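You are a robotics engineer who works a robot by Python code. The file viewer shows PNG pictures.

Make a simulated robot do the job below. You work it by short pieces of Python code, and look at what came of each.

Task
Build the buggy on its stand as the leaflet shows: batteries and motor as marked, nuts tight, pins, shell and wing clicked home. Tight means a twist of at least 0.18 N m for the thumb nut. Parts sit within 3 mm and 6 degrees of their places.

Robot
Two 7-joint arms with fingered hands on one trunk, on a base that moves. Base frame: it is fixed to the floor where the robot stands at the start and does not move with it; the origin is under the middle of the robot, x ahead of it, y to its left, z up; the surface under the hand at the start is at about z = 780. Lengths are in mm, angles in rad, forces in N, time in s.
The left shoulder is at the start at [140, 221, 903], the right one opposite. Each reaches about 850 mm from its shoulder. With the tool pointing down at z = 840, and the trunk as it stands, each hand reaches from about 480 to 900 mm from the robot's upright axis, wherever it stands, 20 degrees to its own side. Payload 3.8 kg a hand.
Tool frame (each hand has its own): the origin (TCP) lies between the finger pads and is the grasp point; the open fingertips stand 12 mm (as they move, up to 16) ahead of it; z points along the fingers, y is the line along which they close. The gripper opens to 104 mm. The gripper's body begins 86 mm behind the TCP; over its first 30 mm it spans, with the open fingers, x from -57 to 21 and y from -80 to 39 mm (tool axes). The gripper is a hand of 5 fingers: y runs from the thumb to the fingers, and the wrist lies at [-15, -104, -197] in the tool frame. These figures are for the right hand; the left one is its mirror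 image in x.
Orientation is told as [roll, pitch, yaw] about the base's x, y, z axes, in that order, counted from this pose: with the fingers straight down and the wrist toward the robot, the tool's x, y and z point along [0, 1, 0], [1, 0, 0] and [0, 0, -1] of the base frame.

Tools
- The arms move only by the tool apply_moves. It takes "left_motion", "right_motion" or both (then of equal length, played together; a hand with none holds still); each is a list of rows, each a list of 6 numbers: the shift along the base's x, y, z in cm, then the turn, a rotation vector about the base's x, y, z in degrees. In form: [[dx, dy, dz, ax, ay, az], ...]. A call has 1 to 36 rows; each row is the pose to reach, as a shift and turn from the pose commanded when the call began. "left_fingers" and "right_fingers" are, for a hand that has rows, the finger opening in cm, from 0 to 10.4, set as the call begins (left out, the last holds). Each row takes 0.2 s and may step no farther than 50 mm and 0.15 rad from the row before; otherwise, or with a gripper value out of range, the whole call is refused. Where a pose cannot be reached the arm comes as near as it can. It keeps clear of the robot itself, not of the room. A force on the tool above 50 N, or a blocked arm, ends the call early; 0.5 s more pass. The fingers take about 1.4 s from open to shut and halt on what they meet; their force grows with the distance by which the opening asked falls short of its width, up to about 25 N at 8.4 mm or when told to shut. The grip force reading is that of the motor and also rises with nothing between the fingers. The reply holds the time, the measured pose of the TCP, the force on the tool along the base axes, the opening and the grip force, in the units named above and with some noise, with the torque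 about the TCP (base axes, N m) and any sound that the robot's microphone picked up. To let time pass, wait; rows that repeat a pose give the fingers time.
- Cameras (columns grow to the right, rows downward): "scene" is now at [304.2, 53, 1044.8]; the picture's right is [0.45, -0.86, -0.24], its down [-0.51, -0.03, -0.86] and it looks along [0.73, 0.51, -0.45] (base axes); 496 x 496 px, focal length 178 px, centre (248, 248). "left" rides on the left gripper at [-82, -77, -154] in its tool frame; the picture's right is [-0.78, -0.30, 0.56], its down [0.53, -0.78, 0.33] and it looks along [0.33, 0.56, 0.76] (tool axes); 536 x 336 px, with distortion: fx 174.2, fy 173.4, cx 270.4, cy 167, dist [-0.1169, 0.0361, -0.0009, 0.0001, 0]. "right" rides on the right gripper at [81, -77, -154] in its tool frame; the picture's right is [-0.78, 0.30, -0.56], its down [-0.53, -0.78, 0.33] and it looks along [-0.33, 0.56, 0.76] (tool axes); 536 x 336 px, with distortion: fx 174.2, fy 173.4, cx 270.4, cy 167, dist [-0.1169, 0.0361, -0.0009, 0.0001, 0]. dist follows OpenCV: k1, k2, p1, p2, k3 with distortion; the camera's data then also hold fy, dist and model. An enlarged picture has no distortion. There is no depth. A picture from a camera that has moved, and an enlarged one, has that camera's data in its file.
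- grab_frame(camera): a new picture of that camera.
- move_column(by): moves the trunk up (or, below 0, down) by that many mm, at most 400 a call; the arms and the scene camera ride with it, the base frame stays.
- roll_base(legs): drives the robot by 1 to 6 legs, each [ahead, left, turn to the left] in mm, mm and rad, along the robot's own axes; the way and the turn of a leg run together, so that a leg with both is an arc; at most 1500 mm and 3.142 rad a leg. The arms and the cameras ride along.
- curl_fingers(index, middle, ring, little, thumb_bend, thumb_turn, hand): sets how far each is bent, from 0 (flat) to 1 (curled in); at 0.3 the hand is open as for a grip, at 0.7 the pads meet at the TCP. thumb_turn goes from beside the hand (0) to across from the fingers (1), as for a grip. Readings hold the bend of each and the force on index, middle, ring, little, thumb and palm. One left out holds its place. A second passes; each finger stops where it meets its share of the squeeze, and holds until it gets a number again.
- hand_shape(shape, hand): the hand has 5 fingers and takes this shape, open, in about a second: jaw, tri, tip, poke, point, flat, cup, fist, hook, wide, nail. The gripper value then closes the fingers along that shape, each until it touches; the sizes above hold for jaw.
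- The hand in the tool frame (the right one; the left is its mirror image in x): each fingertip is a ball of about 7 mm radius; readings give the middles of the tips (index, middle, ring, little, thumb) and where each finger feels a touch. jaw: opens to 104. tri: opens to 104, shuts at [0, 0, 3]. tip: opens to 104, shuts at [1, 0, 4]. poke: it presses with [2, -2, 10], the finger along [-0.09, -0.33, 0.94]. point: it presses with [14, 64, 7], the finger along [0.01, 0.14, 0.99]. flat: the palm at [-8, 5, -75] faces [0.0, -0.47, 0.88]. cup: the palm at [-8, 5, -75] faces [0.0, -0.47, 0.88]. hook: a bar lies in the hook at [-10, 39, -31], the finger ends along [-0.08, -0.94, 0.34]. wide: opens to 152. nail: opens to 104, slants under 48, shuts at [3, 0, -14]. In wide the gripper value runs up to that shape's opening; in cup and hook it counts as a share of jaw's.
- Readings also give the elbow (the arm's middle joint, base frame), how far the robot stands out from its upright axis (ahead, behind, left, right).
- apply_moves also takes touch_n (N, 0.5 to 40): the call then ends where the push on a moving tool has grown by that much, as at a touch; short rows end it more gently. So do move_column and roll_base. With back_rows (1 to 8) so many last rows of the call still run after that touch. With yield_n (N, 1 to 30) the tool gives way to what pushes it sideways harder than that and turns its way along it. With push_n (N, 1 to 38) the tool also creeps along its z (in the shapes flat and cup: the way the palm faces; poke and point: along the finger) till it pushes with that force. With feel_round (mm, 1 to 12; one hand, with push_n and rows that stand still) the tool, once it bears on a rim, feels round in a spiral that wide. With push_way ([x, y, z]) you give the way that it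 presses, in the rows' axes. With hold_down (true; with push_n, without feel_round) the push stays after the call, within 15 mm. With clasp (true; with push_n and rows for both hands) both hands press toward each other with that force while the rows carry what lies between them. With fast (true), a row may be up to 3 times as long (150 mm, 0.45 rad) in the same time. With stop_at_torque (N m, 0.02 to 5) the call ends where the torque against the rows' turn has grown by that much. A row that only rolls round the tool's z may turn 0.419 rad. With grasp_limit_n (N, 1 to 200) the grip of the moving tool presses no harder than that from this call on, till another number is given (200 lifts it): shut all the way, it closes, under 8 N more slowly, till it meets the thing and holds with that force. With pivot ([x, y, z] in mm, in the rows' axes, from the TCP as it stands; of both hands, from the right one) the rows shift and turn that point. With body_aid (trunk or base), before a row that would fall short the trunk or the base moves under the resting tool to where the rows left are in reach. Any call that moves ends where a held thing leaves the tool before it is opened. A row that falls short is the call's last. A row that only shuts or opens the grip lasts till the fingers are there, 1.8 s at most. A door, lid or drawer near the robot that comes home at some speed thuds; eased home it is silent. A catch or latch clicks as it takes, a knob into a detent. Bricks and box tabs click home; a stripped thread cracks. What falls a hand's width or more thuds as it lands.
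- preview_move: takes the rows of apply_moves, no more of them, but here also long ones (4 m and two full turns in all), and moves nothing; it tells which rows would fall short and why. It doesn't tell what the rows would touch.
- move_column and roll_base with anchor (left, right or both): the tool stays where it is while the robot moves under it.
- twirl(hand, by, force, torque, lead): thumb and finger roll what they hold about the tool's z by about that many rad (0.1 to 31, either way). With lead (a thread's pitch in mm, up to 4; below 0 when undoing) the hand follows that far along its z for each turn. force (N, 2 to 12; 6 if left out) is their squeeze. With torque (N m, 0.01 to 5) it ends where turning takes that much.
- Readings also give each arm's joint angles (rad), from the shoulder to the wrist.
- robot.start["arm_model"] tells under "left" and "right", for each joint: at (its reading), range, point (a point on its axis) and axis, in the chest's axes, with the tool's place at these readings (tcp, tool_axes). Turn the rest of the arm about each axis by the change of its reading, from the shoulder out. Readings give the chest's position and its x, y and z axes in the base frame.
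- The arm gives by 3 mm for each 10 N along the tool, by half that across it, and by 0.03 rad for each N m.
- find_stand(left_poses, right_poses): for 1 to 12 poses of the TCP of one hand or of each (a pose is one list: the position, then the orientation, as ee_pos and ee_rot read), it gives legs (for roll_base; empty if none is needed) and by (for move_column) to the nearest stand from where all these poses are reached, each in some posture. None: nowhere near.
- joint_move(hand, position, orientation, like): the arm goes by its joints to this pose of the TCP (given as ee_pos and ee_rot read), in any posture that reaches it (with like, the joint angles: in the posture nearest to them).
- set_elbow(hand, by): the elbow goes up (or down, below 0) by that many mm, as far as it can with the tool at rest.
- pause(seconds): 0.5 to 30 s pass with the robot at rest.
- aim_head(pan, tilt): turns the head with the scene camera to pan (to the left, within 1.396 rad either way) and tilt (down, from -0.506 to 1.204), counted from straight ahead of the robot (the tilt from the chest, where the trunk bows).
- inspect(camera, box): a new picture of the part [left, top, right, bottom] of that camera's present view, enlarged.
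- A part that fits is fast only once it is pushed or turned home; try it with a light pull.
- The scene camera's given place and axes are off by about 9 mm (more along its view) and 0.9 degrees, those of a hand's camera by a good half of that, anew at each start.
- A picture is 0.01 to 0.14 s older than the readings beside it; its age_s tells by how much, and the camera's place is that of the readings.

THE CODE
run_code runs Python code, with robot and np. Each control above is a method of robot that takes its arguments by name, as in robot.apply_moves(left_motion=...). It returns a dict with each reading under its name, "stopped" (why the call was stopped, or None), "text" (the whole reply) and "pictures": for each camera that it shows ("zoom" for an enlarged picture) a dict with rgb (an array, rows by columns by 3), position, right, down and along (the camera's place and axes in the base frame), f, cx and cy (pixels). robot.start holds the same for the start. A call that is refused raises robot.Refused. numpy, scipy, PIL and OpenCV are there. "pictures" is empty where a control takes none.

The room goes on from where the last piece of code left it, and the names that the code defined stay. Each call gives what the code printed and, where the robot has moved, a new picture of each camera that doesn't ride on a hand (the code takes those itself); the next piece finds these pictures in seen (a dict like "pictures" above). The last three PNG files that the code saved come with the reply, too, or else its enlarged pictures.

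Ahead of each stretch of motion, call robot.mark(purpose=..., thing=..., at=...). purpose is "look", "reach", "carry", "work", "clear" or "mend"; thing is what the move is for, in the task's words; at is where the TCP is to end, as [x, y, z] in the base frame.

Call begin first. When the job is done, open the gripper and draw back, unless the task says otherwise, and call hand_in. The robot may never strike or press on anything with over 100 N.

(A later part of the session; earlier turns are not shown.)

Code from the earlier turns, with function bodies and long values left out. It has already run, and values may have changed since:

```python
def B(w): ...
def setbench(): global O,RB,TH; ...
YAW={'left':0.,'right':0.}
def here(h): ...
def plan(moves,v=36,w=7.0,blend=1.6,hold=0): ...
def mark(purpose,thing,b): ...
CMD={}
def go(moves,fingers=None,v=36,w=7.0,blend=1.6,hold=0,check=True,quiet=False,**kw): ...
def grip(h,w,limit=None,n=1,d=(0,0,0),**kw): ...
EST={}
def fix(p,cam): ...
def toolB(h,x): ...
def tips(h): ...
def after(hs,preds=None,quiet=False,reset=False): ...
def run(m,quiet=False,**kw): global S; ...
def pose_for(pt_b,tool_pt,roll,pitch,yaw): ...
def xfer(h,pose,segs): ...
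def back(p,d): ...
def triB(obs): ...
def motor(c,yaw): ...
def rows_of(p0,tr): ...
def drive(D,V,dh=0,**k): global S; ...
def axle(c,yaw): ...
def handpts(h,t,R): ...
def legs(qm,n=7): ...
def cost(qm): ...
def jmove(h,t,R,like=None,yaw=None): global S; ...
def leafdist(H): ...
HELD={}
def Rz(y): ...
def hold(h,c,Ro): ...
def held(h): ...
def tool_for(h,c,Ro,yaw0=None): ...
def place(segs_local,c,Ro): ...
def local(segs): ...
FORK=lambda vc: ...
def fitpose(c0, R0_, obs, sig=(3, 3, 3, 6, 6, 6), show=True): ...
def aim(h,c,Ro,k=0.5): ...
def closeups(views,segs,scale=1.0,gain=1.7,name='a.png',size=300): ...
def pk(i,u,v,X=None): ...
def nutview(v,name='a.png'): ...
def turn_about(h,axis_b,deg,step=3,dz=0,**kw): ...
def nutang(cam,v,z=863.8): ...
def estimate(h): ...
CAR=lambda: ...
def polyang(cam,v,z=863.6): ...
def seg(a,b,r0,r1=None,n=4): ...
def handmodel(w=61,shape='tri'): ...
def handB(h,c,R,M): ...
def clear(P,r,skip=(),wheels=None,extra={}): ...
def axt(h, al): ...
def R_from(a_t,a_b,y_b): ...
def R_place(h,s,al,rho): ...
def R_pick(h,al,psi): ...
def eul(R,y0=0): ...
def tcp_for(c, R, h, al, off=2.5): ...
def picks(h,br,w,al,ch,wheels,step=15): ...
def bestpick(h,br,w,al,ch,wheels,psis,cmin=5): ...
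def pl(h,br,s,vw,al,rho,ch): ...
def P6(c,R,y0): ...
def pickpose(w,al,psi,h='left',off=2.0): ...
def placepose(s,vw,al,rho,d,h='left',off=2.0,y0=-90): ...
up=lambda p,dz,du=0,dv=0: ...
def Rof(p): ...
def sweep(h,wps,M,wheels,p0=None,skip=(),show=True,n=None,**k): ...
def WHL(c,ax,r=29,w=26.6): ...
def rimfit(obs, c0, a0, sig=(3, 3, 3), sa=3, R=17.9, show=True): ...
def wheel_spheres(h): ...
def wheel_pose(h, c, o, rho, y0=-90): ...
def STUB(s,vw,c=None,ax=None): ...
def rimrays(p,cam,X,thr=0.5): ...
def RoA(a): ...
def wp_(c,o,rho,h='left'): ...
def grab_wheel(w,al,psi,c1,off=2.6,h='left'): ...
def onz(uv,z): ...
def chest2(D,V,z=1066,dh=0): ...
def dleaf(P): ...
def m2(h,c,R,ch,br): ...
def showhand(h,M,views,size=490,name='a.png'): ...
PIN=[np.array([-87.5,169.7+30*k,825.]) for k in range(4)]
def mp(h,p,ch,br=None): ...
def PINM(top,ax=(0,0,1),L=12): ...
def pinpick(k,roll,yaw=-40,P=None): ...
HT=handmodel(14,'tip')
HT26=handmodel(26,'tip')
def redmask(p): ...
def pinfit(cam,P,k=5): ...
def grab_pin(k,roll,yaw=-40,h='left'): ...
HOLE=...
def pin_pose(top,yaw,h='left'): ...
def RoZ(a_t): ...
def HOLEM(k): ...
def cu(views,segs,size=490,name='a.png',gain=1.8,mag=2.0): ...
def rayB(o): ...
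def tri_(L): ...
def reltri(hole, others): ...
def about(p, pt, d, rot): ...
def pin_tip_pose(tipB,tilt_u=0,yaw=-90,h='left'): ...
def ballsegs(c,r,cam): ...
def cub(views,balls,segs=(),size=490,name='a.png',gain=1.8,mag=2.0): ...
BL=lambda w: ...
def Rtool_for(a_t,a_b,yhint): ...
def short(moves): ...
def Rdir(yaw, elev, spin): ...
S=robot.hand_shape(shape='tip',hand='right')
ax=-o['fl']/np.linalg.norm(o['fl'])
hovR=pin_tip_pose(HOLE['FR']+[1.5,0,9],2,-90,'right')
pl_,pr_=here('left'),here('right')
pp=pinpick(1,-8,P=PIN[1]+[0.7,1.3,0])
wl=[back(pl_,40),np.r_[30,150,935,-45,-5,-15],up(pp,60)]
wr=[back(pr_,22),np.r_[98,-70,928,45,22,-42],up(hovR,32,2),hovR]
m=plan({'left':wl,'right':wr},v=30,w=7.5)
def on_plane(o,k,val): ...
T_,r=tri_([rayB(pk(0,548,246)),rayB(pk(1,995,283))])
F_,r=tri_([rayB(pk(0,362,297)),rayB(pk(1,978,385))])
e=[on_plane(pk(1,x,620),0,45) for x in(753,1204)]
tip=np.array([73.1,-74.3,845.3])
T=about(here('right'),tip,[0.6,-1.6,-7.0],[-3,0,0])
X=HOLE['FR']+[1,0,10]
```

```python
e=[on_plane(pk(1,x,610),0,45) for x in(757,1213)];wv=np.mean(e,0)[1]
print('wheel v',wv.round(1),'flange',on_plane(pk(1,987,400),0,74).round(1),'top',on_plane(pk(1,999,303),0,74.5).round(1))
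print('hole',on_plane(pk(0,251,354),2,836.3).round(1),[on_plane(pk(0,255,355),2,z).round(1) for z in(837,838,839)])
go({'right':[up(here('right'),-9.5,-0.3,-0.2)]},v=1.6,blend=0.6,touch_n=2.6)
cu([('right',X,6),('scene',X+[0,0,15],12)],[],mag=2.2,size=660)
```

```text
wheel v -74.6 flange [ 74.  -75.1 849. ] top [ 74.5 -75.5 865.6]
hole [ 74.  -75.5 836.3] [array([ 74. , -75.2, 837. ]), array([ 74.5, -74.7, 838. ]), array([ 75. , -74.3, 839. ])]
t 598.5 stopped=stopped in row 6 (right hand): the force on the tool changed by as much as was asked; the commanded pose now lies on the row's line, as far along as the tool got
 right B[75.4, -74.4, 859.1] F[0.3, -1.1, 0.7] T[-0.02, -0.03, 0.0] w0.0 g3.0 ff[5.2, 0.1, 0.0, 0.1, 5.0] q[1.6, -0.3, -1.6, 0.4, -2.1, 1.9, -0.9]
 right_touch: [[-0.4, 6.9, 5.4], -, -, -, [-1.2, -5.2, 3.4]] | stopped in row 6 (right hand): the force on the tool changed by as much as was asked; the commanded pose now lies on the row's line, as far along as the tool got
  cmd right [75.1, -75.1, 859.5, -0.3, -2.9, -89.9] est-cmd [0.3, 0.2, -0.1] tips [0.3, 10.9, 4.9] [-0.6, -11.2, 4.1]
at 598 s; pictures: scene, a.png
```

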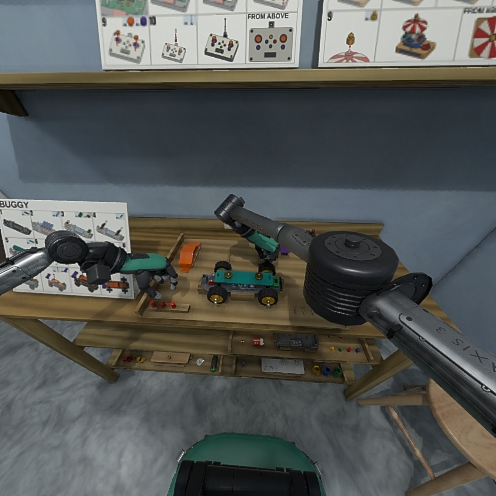

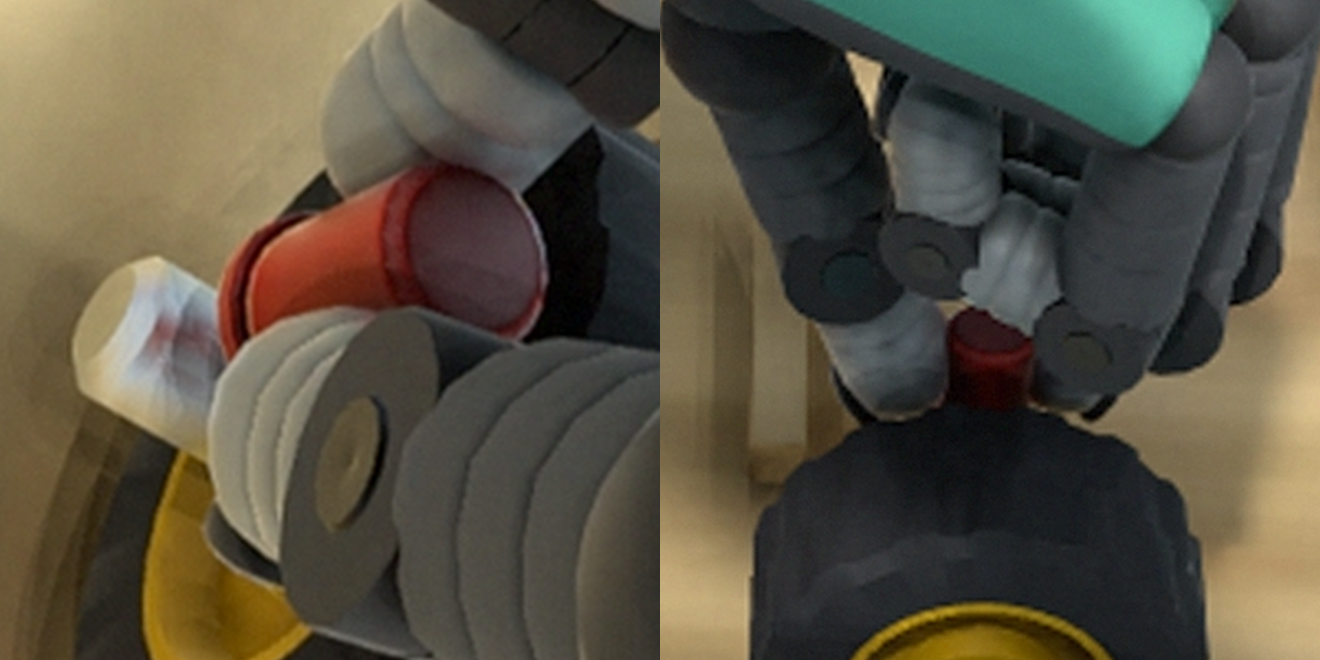

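```python
go({'right':[up(here('right'),-7.0,0,0.2)]},v=1.6,blend=0.6,touch_n=3.0)
cu([('right',X,6),('scene',X+[0,0,15],12)],[],mag=2.2,size=660)
```

```text
t 600.1 stopped=stopped in row 5 (right hand): the force on the tool changed by as much as was asked; the commanded pose now lies on the row's line, as far along as the tool got
 right B[75.9, -74.5, 856.0] F[-0.3, 0.3, 2.1] T[0.02, -0.05, -0.02] w0.0 g3.8 ff[5.2, 0.1, 0.0, 0.0, 5.4] q[1.6, -0.3, -1.6, 0.4, -2.1, 1.9, -0.9]
 right_touch: [[0.6, 7.0, 4.5], -, -, -, [0.0, -4.6, 4.2]] | stopped in row 5 (right hand): the force on the tool changed by as much as was asked; the commanded pose now lies on the row's line, as far along as the tool got
  cmd right [75.1, -74.8, 856.4, -0.3, -2.9, -89.9] est-cmd [0.5, 0.0, -0.1] tips [0.3, 10.9, 4.9] [-0.6, -11.2, 4.1]
at 600 s; pictures: scene, a.png
```

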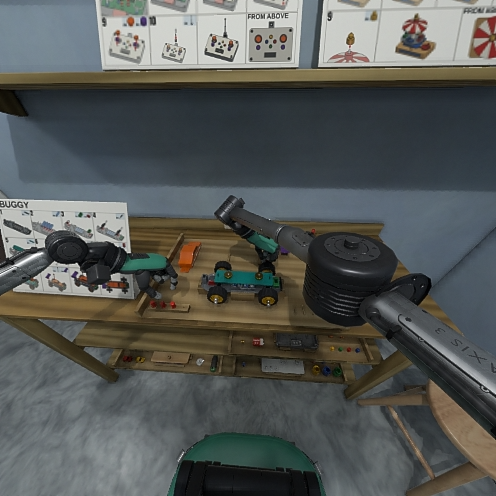

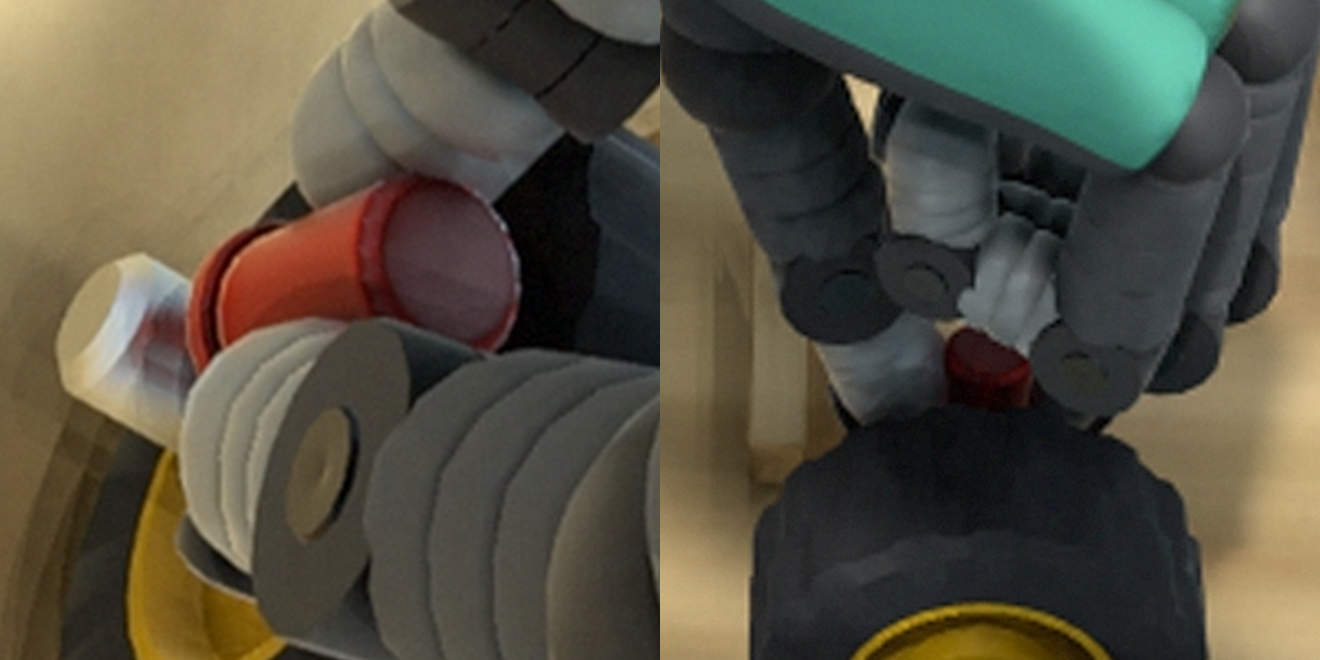

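```python
print(held('right')[0])
mark('clear','pin',up(here('right'),20))
grip('right',19,limit=200,quiet=True)
pp=pinpick(1,4,P=PIN[1]+[0.7,1.3,0]);mark('reach','pin',pp)
m=plan({'right':[up(here('right'),21)],'left':[up(pp,17)]},v=14);run(m)
cu([('right',X,6),('scene',X+[0,0,15],12)],PINM(HOLE['FR']+[0.6,-0.6,22.2])[:2],mag=1.6,size=490,name='b.png')
Q=pinfit('left',PIN[1]+[0.7,1.3,0])
tp=[toolB('left',x) for x in([-0.6,19.3,4.0],[-0.1,-20.0,3.2])]
cub([('left',Q,5),('scene',Q,12)],[(tp[0],7),(tp[1],7.5)],segs=PINM(Q)[:2],size=560,mag=1.7)
```

```text
[ 76.49508699 -74.90307342 858.35986631]
t 603.1 stopped=None
 left B[-86.7, 201.9, 839.2] F[0.5, -0.6, 0.5] T[0.0, 0.0, 0.02] w24.8 g0.0 ff[0.1, 0.0, 0.0, 0.0, 0.0] q[0.2, 1.2, -0.3, 2.2, 1.1, -0.9, -0.0]
 right B[75.1, -74.6, 877.3] F[0.0, 0.2, -0.1] T[0.01, -0.02, -0.02] w19.1 g0.1 ff[0.1, 0.1, 0.0, 0.0, 0.0] q[1.6, -0.2, -1.6, 0.5, -2.1, 1.9, -0.9]
  cmd left [-86.4, 201.4, 839.7, 4.0, -0.0, -40.1] est-cmd [0.0, 0.2, -0.1] tips [-0.6, 19.7, 3.8] [-0.6, -19.7, 3.1]
  cmd right [74.8, -74.8, 877.4, -0.3, -2.9, -89.9] est-cmd [0.1, -0.2, -0.0] tips [0.8, 17.1, 4.6] [-0.3, -17.1, 2.9]
pin [-87.4 200.6 825. ] area ratio 1.02
at 603 s; pictures: scene, b.png, a.png
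```

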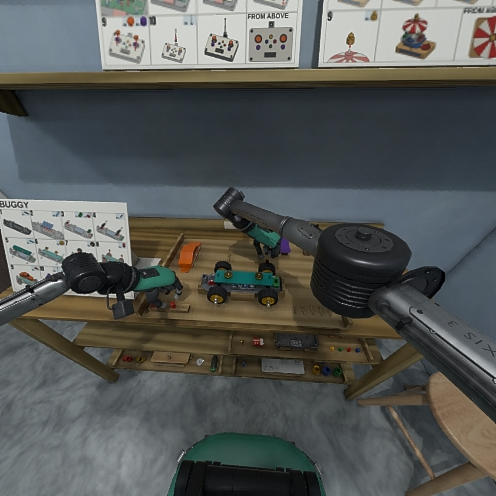

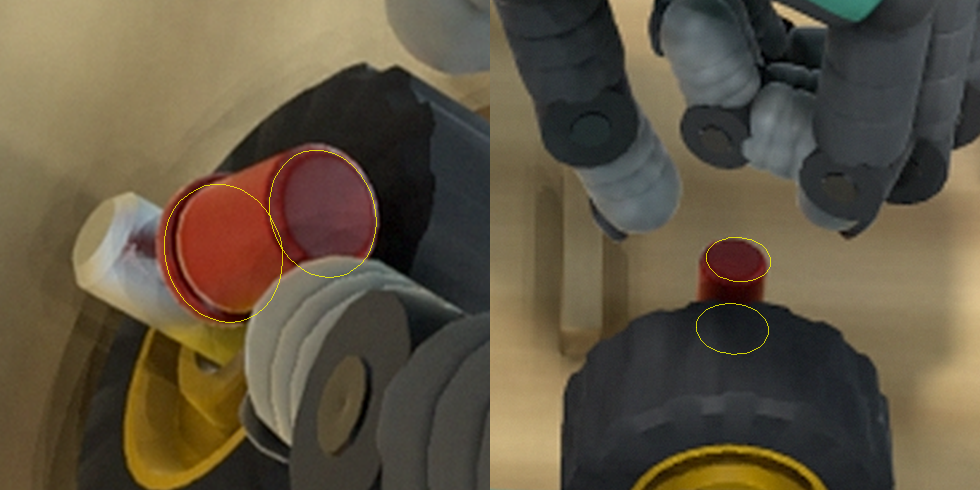

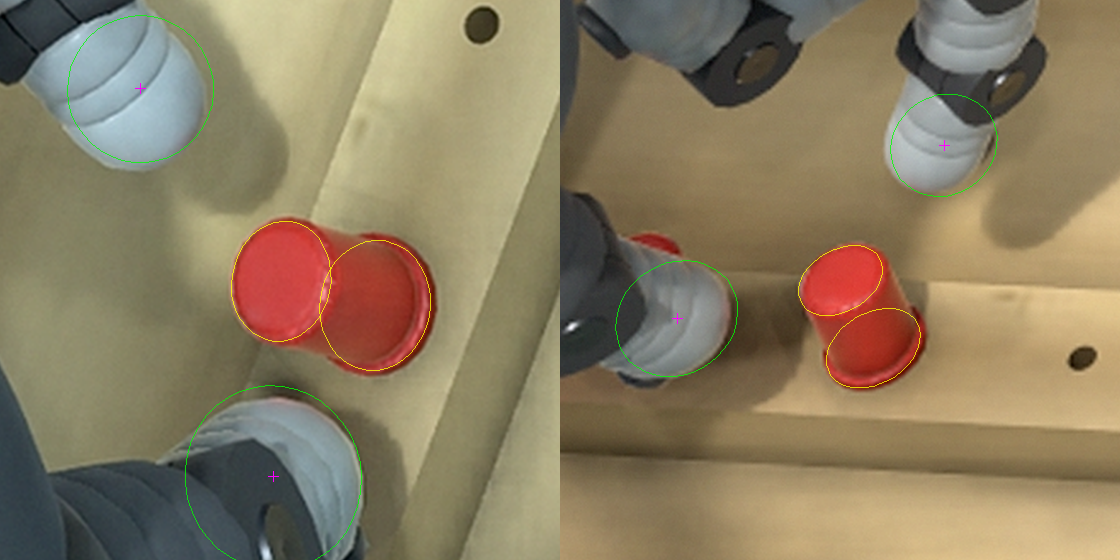

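```python
def pinpick(k,roll,yaw=-40,P=None,x=0.35):
    P=PIN[k] if P is None else P;return pose_for(np.array(P)-[0,0,5.8],[x,-0.5,3.6],roll,0,yaw)
def grab_pin(k,roll,yaw=-40,h='left',x=0.35,Q=None):
    Q=pinfit(h,PIN[k]+[0.3,1,0] if Q is None else Q);T=pinpick(k,roll,yaw,Q,x);T[:3]-=(EST[h][0]-CMD[h][0])@RB*0.8
    go({h:[T]},v=8,touch_n=3.5,quiet=True)
    Q=pinfit(h,Q);d=pinpick(k,roll,yaw,Q,x)[:3]-B(EST[h][0]);d[2]=0;print('shift',d.round(1))
    if np.linalg.norm(d)>2.5 or S['stopped']: raise RuntimeError('off')
    E0=B(EST[h][0]);grip(h,0,limit=3.2,n=4,d=d*0.9);print(S[h+'_fingertips'][0],S[h+'_fingertips'][4])
    Q2=Q+B(EST[h][0])-E0-d*0.9;hold(h,Q2,np.eye(3));print(HELD[h][0].round(1))
    cu([(h,Q-[0,0,8],6),('scene',Q-[0,0,8],12)],PINM(Q2)[:2],mag=1.6)
grab_pin(1,4,Q=Q)
```

```text
pin [-87.4 200.6 825. ] area ratio 1.02
pin [-87.  200.9 825. ] area ratio 1.02
shift [ 0.3 -0.2  0. ]
t 606.1 stopped=None
 left B[-86.5, 199.1, 822.9] F[0.7, -0.3, -0.5] T[0.01, -0.0, -0.03] w6.4 g2.8 ff[3.8, 0.1, 0.0, 0.0, 3.7] q[0.2, 1.2, -0.4, 2.2, 1.1, -0.9, -0.0]
 left_mean force: [0.52, -0.02, 0.19] | left_touch: [[-0.3, 4.6, 3.4], -, -, -, [-1.4, -5.8, 2.9]] | right_mean force: [-0.12, 0.54, -0.15]
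  cmd left [-87.1, 199.4, 822.7, 3.9, -0.1, -40.1] est-cmd [0.5, -0.4, 0.4] tips [-1.0, 9.6, 4.0] [0.5, -11.4, 2.6]
[-1.0, 9.6, 4.0] [0.5, -11.4, 2.6]
[ 0.7 -0.5 -1.8]
at 606 s; pictures: scene, a.png
```

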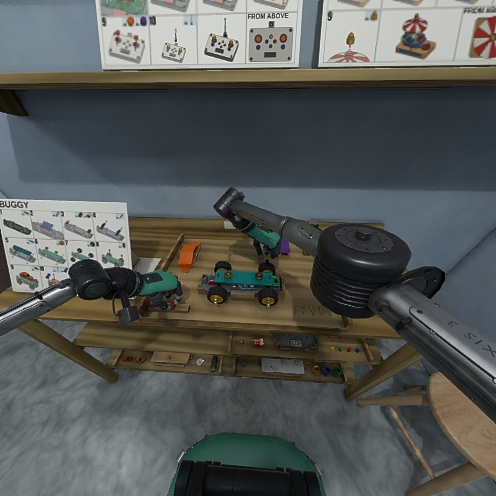

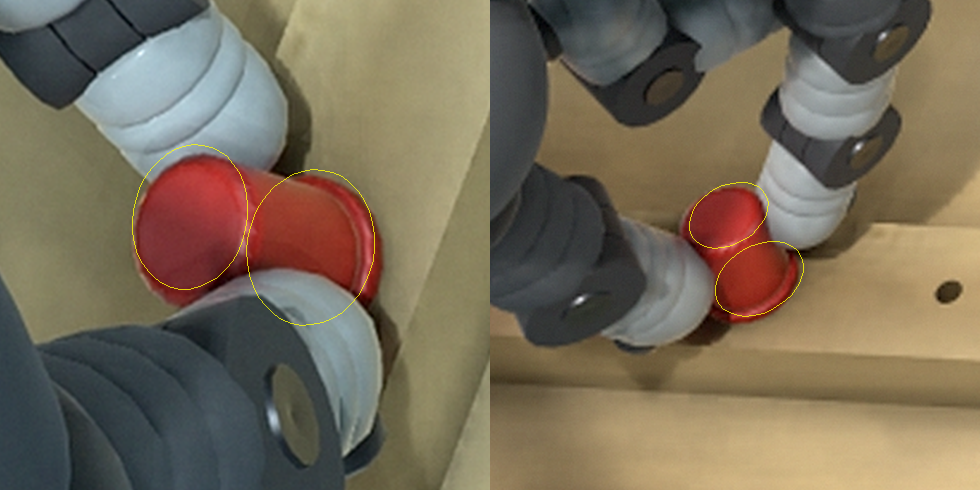

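```python
HELD['left']=(HELD['left'][0]+[0,-0.9,0],HELD['left'][1])
HOLE['NL']=np.array([-77.6,75,836.3]);p0=here('left');hov=pin_tip_pose(HOLE['NL']+[-0.7,0,7],-1.5)
mark('carry','pin',pin_tip_pose(HOLE['NL']-[0,0,6.5],-1))
go({'left':[up(p0,8),up(p0,26),np.r_[-86,140,878,5,0,-62],up(hov,8),hov]},v=26,w=7)
c,Ro=held('left');X=HOLE['NL']+[0,0,14]
cu([('left',X,6),('scene',X,14)],[],mag=2.2,size=660)
```

```text
t 609.0 stopped=None
 left B[-79.8, 74.3, 870.9] F[0.4, 0.5, -0.2] T[0.01, -0.01, -0.02] w6.4 g3.1 ff[3.8, 0.1, 0.0, 0.0, 3.8] q[0.8, 0.8, -0.6, 2.0, 1.4, -1.4, -0.8]
 left_touch: [[0.0, 4.9, 3.8], -, -, -, [-1.0, -6.4, 3.3]]
  cmd left [-79.6, 73.6, 870.0, 5.3, -0.2, -90.0] est-cmd [0.4, 0.3, 0.3] tips [-1.0, 9.6, 4.0] [0.5, -11.4, 2.6]
at 609 s; pictures: scene, a.png
```

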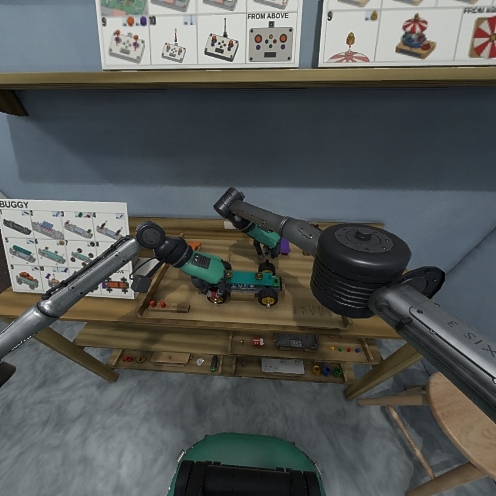

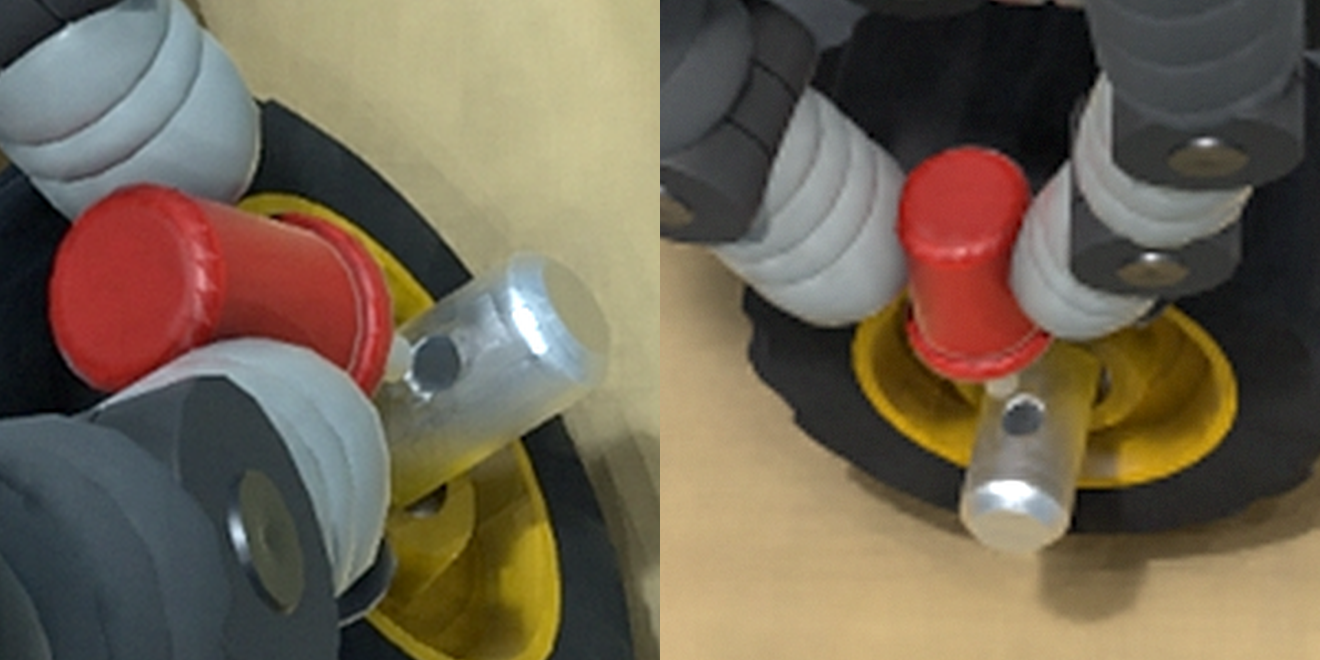

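```python
H,o=reltri({0:(436,363),1:(1022,417)},{'tip':{0:(389,357),1:(1002,379)},'top':{0:(130,289),1:(964,201)}})
go({'left':[up(here('left'),*(np.array([0,0,1.5])-o['tip'])[[2,0,1]])]},v=4,blend=0.8,quiet=True)
X=H+[0,0,10];cu([('left',X,6),('scene',X,14)],[],mag=2.2,size=660)
```

```text
hole [-75.8  74.3 834.8] [0.29, 0.29]
tip [-0.73  0.83  7.04] [0.04, 0.04]
top [-1.69  0.53 35.12] [0.03, 0.03]
at 610 s; pictures: scene, a.png
```

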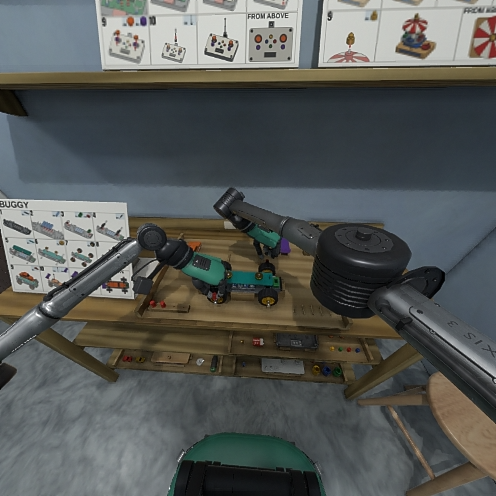

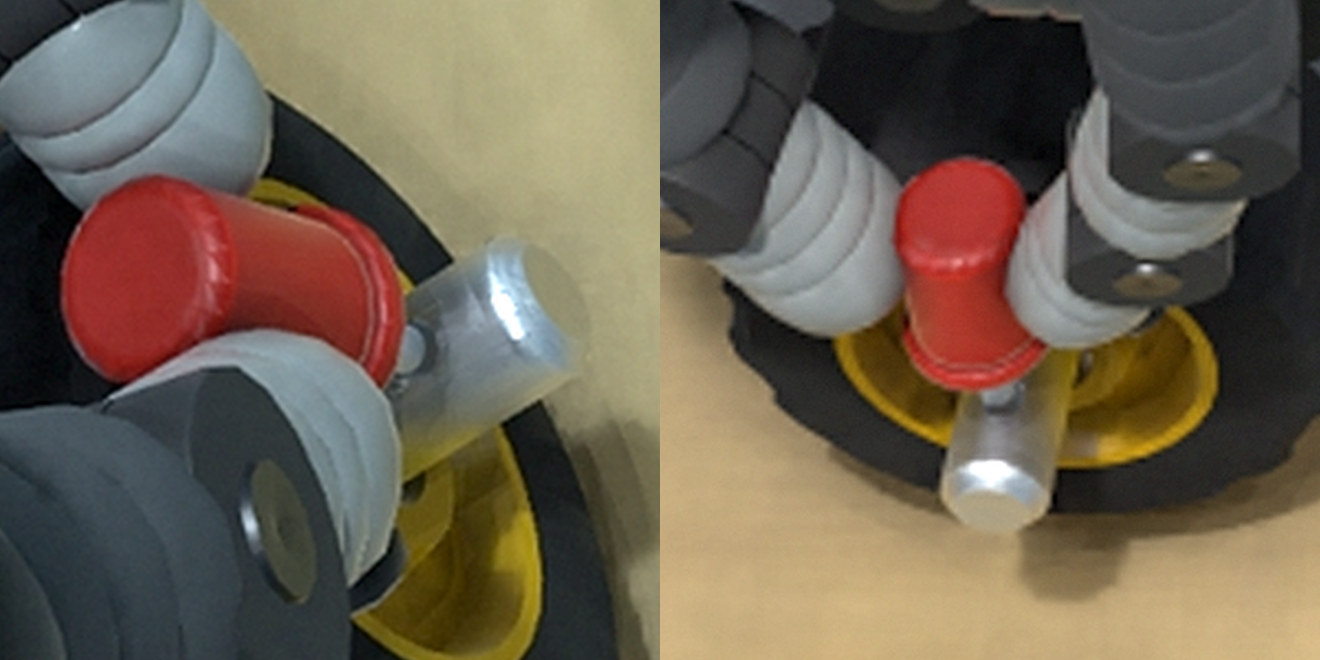

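```python
go({'left':[up(here('left'),-9.0)]},v=1.8,blend=0.6,touch_n=3.2)
cu([('left',X,6),('scene',X,14)],[],mag=2.2,size=660)
```

```text
t 611.6 stopped=stopped in row 6 (left hand): the force on the tool changed by as much as was asked; the commanded pose now lies on the row's line, as far along as the tool got
 left B[-79.6, 74.2, 859.4] F[1.1, 0.8, 0.0] T[0.0, 0.02, -0.06] w6.5 g2.9 ff[4.0, 0.0, 0.0, 0.1, 3.8] q[0.7, 0.8, -0.7, 1.9, 1.4, -1.4, -0.8]
 left_touch: [[-0.7, 4.8, 4.4], -, -, -, [-0.5, -7.1, 2.6]] | stopped in row 6 (left hand): the force on the tool changed by as much as was asked; the commanded pose now lies on the row's line, as far along as the tool got
  cmd left [-78.7, 72.5, 858.2, 5.4, -0.2, -89.9] est-cmd [-0.4, 0.7, 0.6] tips [-1.0, 9.6, 4.0] [-0.5, -13.4, 2.8]
at 612 s; pictures: scene, a.png
```

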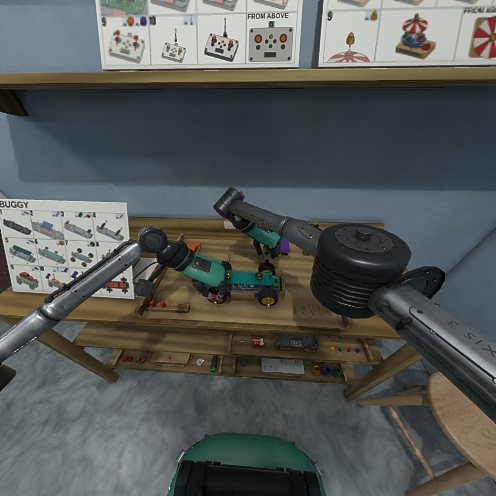

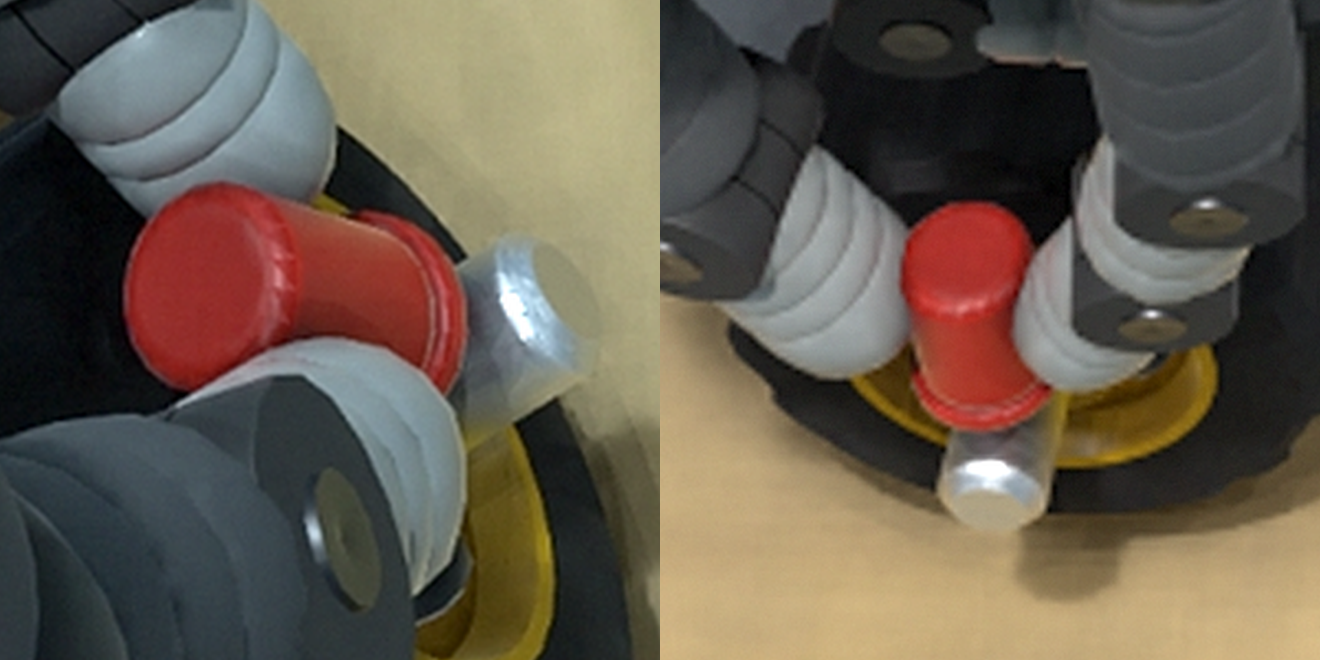

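```python
mark('clear','pin',up(here('left'),20))
grip('left',19,limit=200,quiet=True)
T=here('left');T[2]+=19;T[3]=2
go({'left':[T]},v=10,blend=0.8,quiet=True)
PN=pinfit('left',[-78,74.5,858.5],k=5);PF=pinfit('right',[73.6,-75.4,858.5],k=5)
cu([('left',PN-[0,0,8],6),('scene',PN-[0,0,8],12),('right',PF-[0,0,8],6)],PINM(PN)[:2]+PINM(PF)[:2],mag=1.6)
```

```text
pin [-76.1  73.7 858.5] area ratio 1.04
pin [ 74.4 -75.9 858.5] area ratio 0.93
at 614 s; pictures: scene, a.png
```

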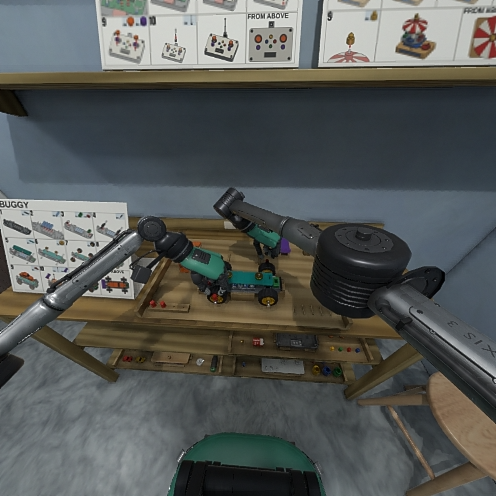

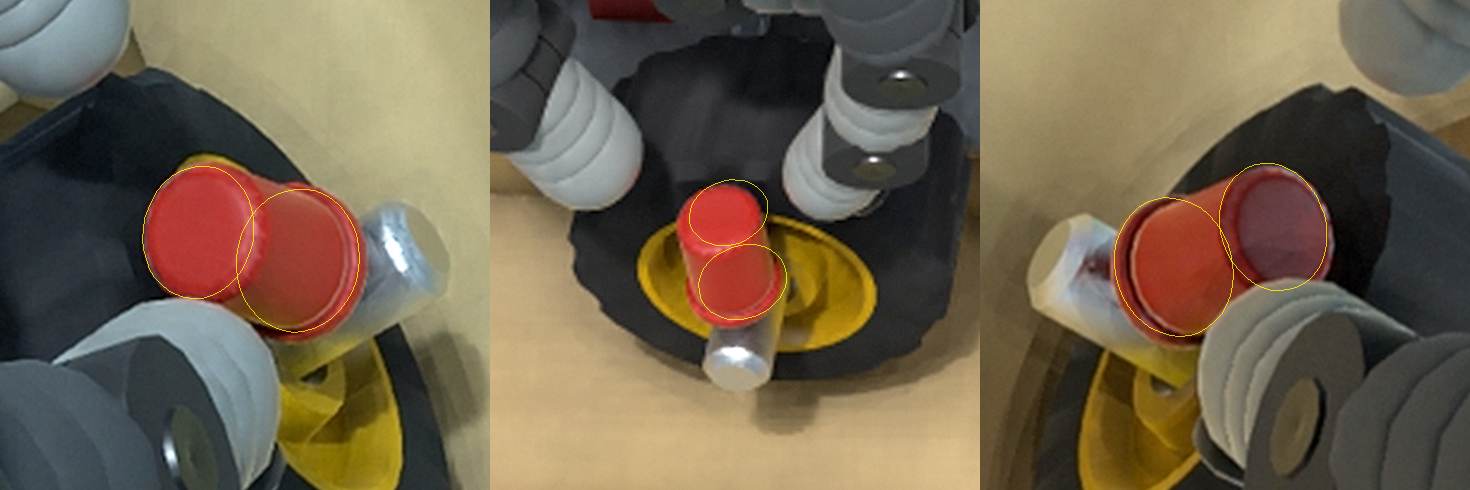

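```python
PN=np.array([-77.3,74.7,859.5]);PF=np.array([74.2,-75.6,858.7])
def presspose(h,P,dz,roll=0,pitch=3,yaw=-90):
    T=pose_for(np.array(P)+[0,0,dz],[0.0,3.6,11.7],roll,pitch,yaw);T[:3]-=(EST[h][0]-CMD[h][0])@RB*0.6;return T
TL=presspose('left',PN+[-0.5,0,0],3,2);TR=presspose('right',PF+[0.5,0,0],3,-1);mark('reach','pins',TL)
go({'left':[TL],'right':[TR]},fingers={'left':0,'right':0},v=3,hold=2)
cu([('left',PN,6),('scene',PN,12),('right',PF,6),('scene',PF,12)],[],mag=1.5,size=400)
```

```text
t 615.8 stopped=None
 left B[-79.6, 78.2, 875.4] F[-0.5, 0.1, -0.4] T[0.0, 0.02, -0.01] w0.3 g25.1 ff[0.0, 0.0, 0.0, 0.0, 0.0] q[0.8, 0.8, -0.7, 1.9, 1.4, -1.5, -0.8]
 right B[74.5, -72.5, 872.7] F[-0.5, 0.3, 0.3] T[-0.01, 0.0, 0.02] w0.2 g24.9 ff[0.1, 0.0, 0.0, 0.0, 0.0] q[1.6, -0.1, -1.6, 0.6, -2.1, 1.9, -0.9]
 left_mean force: [-0.28, 0.39, 0.08] | right_mean force: [-0.23, -0.1, 0.27]
  cmd left [-78.5, 77.5, 874.1, 2.0, 3.0, -90.0] est-cmd [0.1, 0.3, 0.4] tips [-2.1, 0.9, 2.7] [4.5, -3.6, 1.1]
  cmd right [74.7, -72.5, 873.7, -1.0, 3.0, -90.0] est-cmd [-0.2, -0.4, -0.3] tips [1.9, 4.5, 4.8] [-4.2, -2.3, 2.1]
at 616 s; pictures: scene, a.png
```

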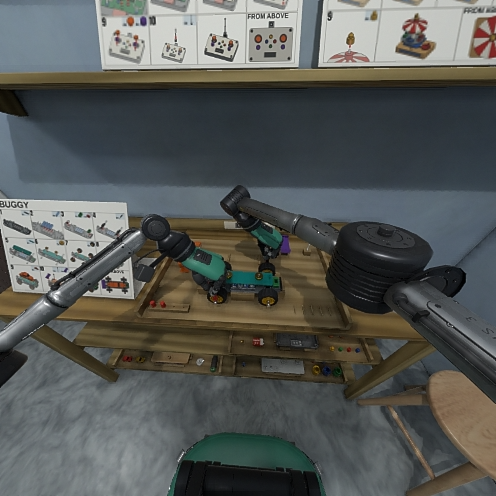

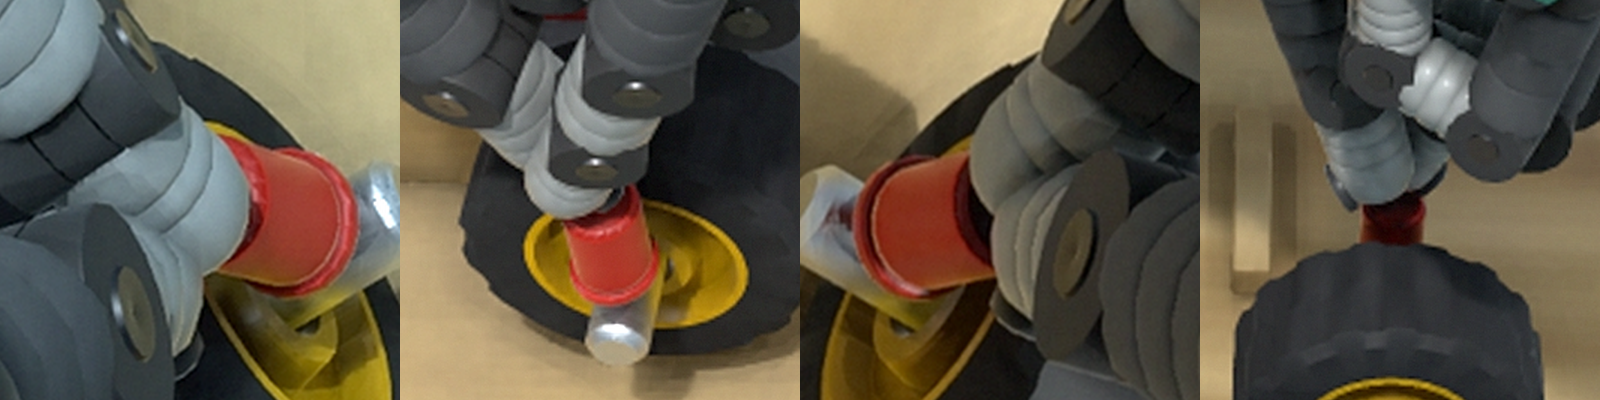

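```python
def presspose(h,P,dz,roll=0,pitch=3,yaw=-90):
    T=pose_for(np.array(P)+[0,0,dz],[-0.6 if h=='left' else 0.6,9.4,12.2],roll,pitch,yaw);T[:3]-=(EST[h][0]-CMD[h][0])@RB*0.6;return T
TL=presspose('left',PN+[-0.3,0,0],2.5,1);TR=presspose('right',PF+[0.3,0,0],2.5,-1)
go({'left':[TL],'right':[TR]},fingers={'left':3.5,'right':3.5},v=3,hold=1)
cu([('left',PN,6),('scene',PN,12),('right',PF,6),('scene',PF,12)],[],mag=1.5,size=400)
```

```text
t 617.0 stopped=None
 left B[-77.9, 82.8, 873.4] F[0.1, 0.5, 0.3] T[-0.02, -0.03, -0.01] w1.9 g0.1 ff[0.4, 0.1, 0.0, 0.0, 0.0] q[0.8, 0.8, -0.7, 1.9, 1.4, -1.5, -0.8]
 right B[72.7, -65.4, 873.3] F[0.2, 0.1, 0.0] T[0.02, 0.03, 0.04] w5.1 g0.0 ff[0.1, 0.0, 0.1, 0.1, 0.0] q[1.6, -0.2, -1.6, 0.6, -2.1, 1.9, -0.9]
 left_touch: [[-4.7, 11.8, 13.3], -, -, -, -]
  cmd left [-77.4, 83.3, 874.6, 1.0, 3.0, -90.0] est-cmd [-0.2, 0.0, -0.6] tips [-0.6, 8.9, 4.2] [0.1, -9.5, 3.2]
  cmd right [74.1, -66.5, 874.1, -1.0, 3.0, -90.0] est-cmd [-0.5, 0.1, -0.2] tips [1.5, 9.0, 4.0] [0.1, -8.8, 3.4]
at 617 s; pictures: scene, a.png
```

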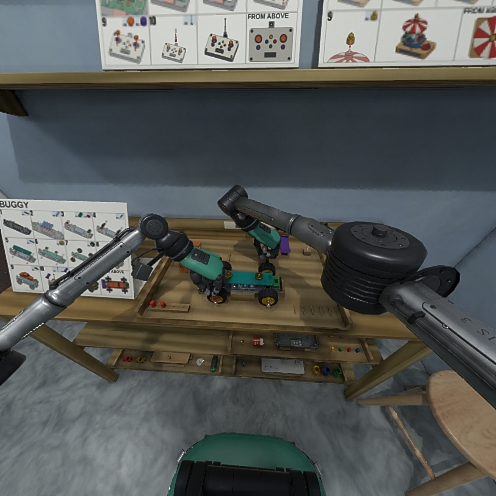

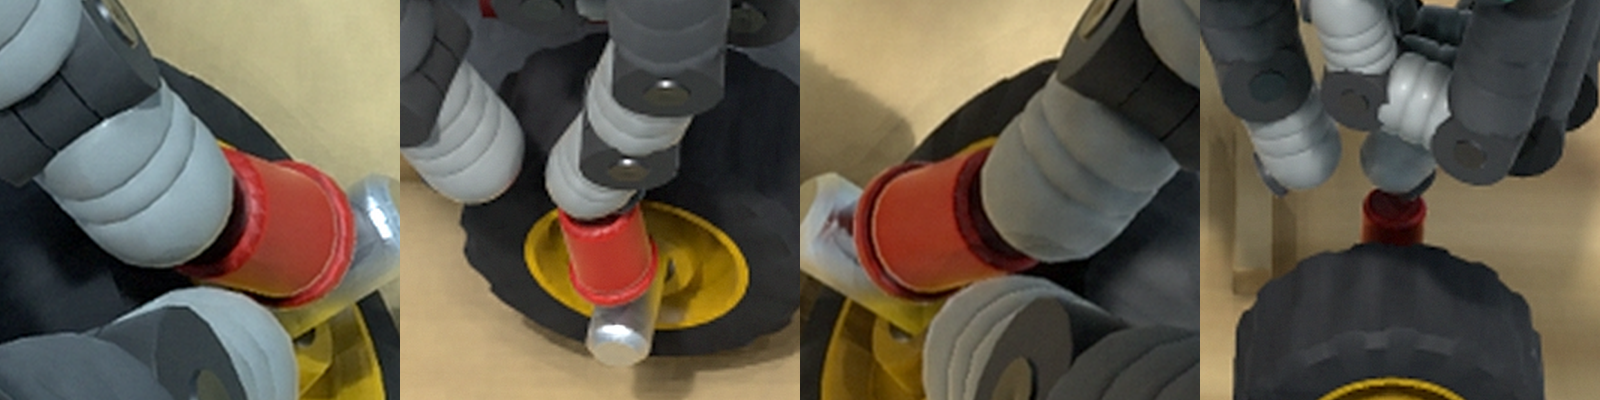

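```python
pl_,pr_=here('left'),here('right');mark('work','pins',up(pl_,-7))
go({'left':[up(pl_,-0.2,0,1.6),up(pl_,-6.5,0,1.6)],'right':[up(pr_,-0.8,0,2.0),up(pr_,-6.5,0,2.0)]},v=1.2,blend=0.5,touch_n=16)
print([k for k in S if 'sound' in k or 'heard' in k],S['text'][-200:])
cu([('left',PN-[0,0,8],6),('scene',PN-[0,0,8],12),('right',PF-[0,0,8],6),('scene',PF,12)],[],mag=1.5,size=400)
```

```text
t 619.1 stopped=None
 left B[-79.7, 85.6, 871.4] F[-0.3, 0.6, 7.2] T[-0.05, 0.06, 0.0] w3.4 g0.0 ff[7.5, 0.0, 0.1, 0.0, 0.1] q[0.8, 0.8, -0.7, 1.9, 1.4, -1.5, -0.8]
 right B[72.6, -63.9, 870.5] F[0.7, -0.0, 6.5] T[-0.02, -0.05, 0.05] w4.4 g0.0 ff[6.2, 0.0, 0.0, 0.0, 0.0] q[1.6, -0.2, -1.6, 0.6, -2.1, 1.9, -0.9]
 left_touch: [[-4.2, 8.8, 12.4], -, -, -, -] | right_touch: [[3.8, 7.9, 12.0], -, -, -, -]
  cmd left [-77.6, 84.8, 868.1, 1.1, 2.9, -90.1] est-cmd [-1.5, 0.6, 3.6] tips [-0.1, 7.4, 2.8] [0.1, -9.5, 3.2]
  cmd right [73.9, -64.7, 867.7, -0.9, 3.0, -89.9] est-cmd [-0.9, 0.2, 2.7] tips [1.8, 5.9, 4.0] [0.1, -8.8, 3.4]
[] ands out: [639.0, 360.0, 489.0, 329.0]
chest position: [46.5, 150.5, 1147.5]
chest axes: [[0.9721, 0.1838, -0.1459], [-0.1858, 0.9826, -0.0002], [0.1433, 0.0273, 0.9893]]
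head pan, tilt: [0.052, 0.55]
at 620 s; pictures: scene, a.png
```

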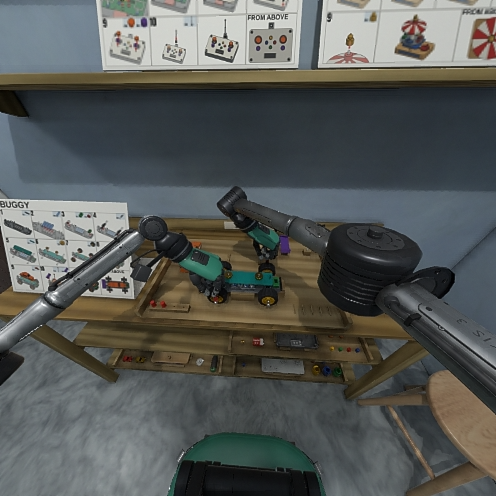

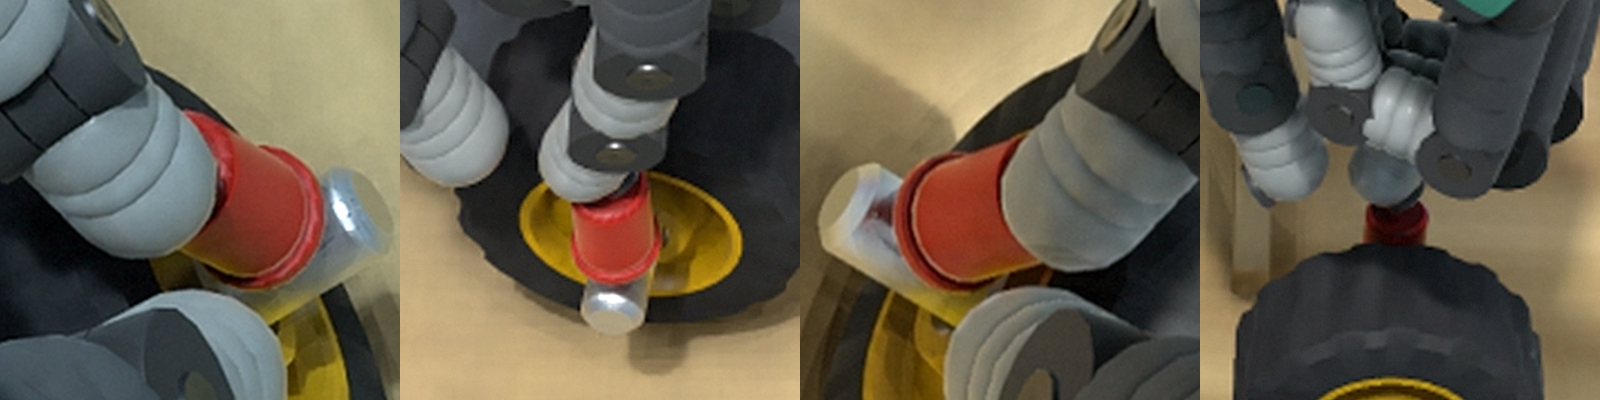

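```python
pl_,pr_=here('left'),here('right')
go({'left':[up(pl_,-4.5,0.5,-3.2)],'right':[up(pr_,-4.5,0.3,-4.2)]},v=1.3,blend=0.5,touch_n=12)
print(S['text'][-200:])
cu([('left',PN-[0,0,8],6),('scene',PN-[0,0,8],12),('right',PF-[0,0,8],6),('scene',PF,12)],[],mag=1.5,size=400)
```

```text
t 621.2 stopped=None
 left B[-79.2, 80.7, 866.8] F[0.5, 0.9, 6.9] T[-0.07, 0.05, -0.03] w3.3 g0.0 ff[7.1, 0.0, 0.0, 0.0, 0.0] q[0.8, 0.8, -0.7, 1.9, 1.4, -1.5, -0.8]
 right B[72.7, -69.4, 867.5] F[1.0, 0.9, 7.0] T[-0.08, -0.07, 0.02] w4.4 g0.2 ff[7.0, 0.1, 0.1, 0.1, 0.1] q[1.6, -0.2, -1.6, 0.6, -2.1, 1.9, -0.9]
 left_touch: [[-3.4, 10.2, 12.0], -, -, -, -] | right_touch: [[4.1, 11.4, 12.0], -, -, -, -] | heard: snap, snap
  cmd left [-77.1, 81.7, 863.7, 1.1, 2.9, -90.1] est-cmd [-1.6, -0.9, 3.3] tips [-1.0, 8.1, 3.9] [-0.1, -9.8, 2.5]
  cmd right [74.3, -68.8, 863.2, -0.9, 3.0, -89.9] est-cmd [-0.8, -1.1, 4.2] tips [1.0, 9.4, 3.9] [0.1, -8.8, 3.4]
360.0, 487.0, 329.0]
chest position: [46.4, 150.4, 1147.4]
chest axes: [[0.9721, 0.1837, -0.1459], [-0.1857, 0.9826, -0.0001], [0.1434, 0.0272, 0.9893]]
head pan, tilt: [0.052, 0.55]
heard: snap, snap
at 621 s; pictures: scene, a.png
```

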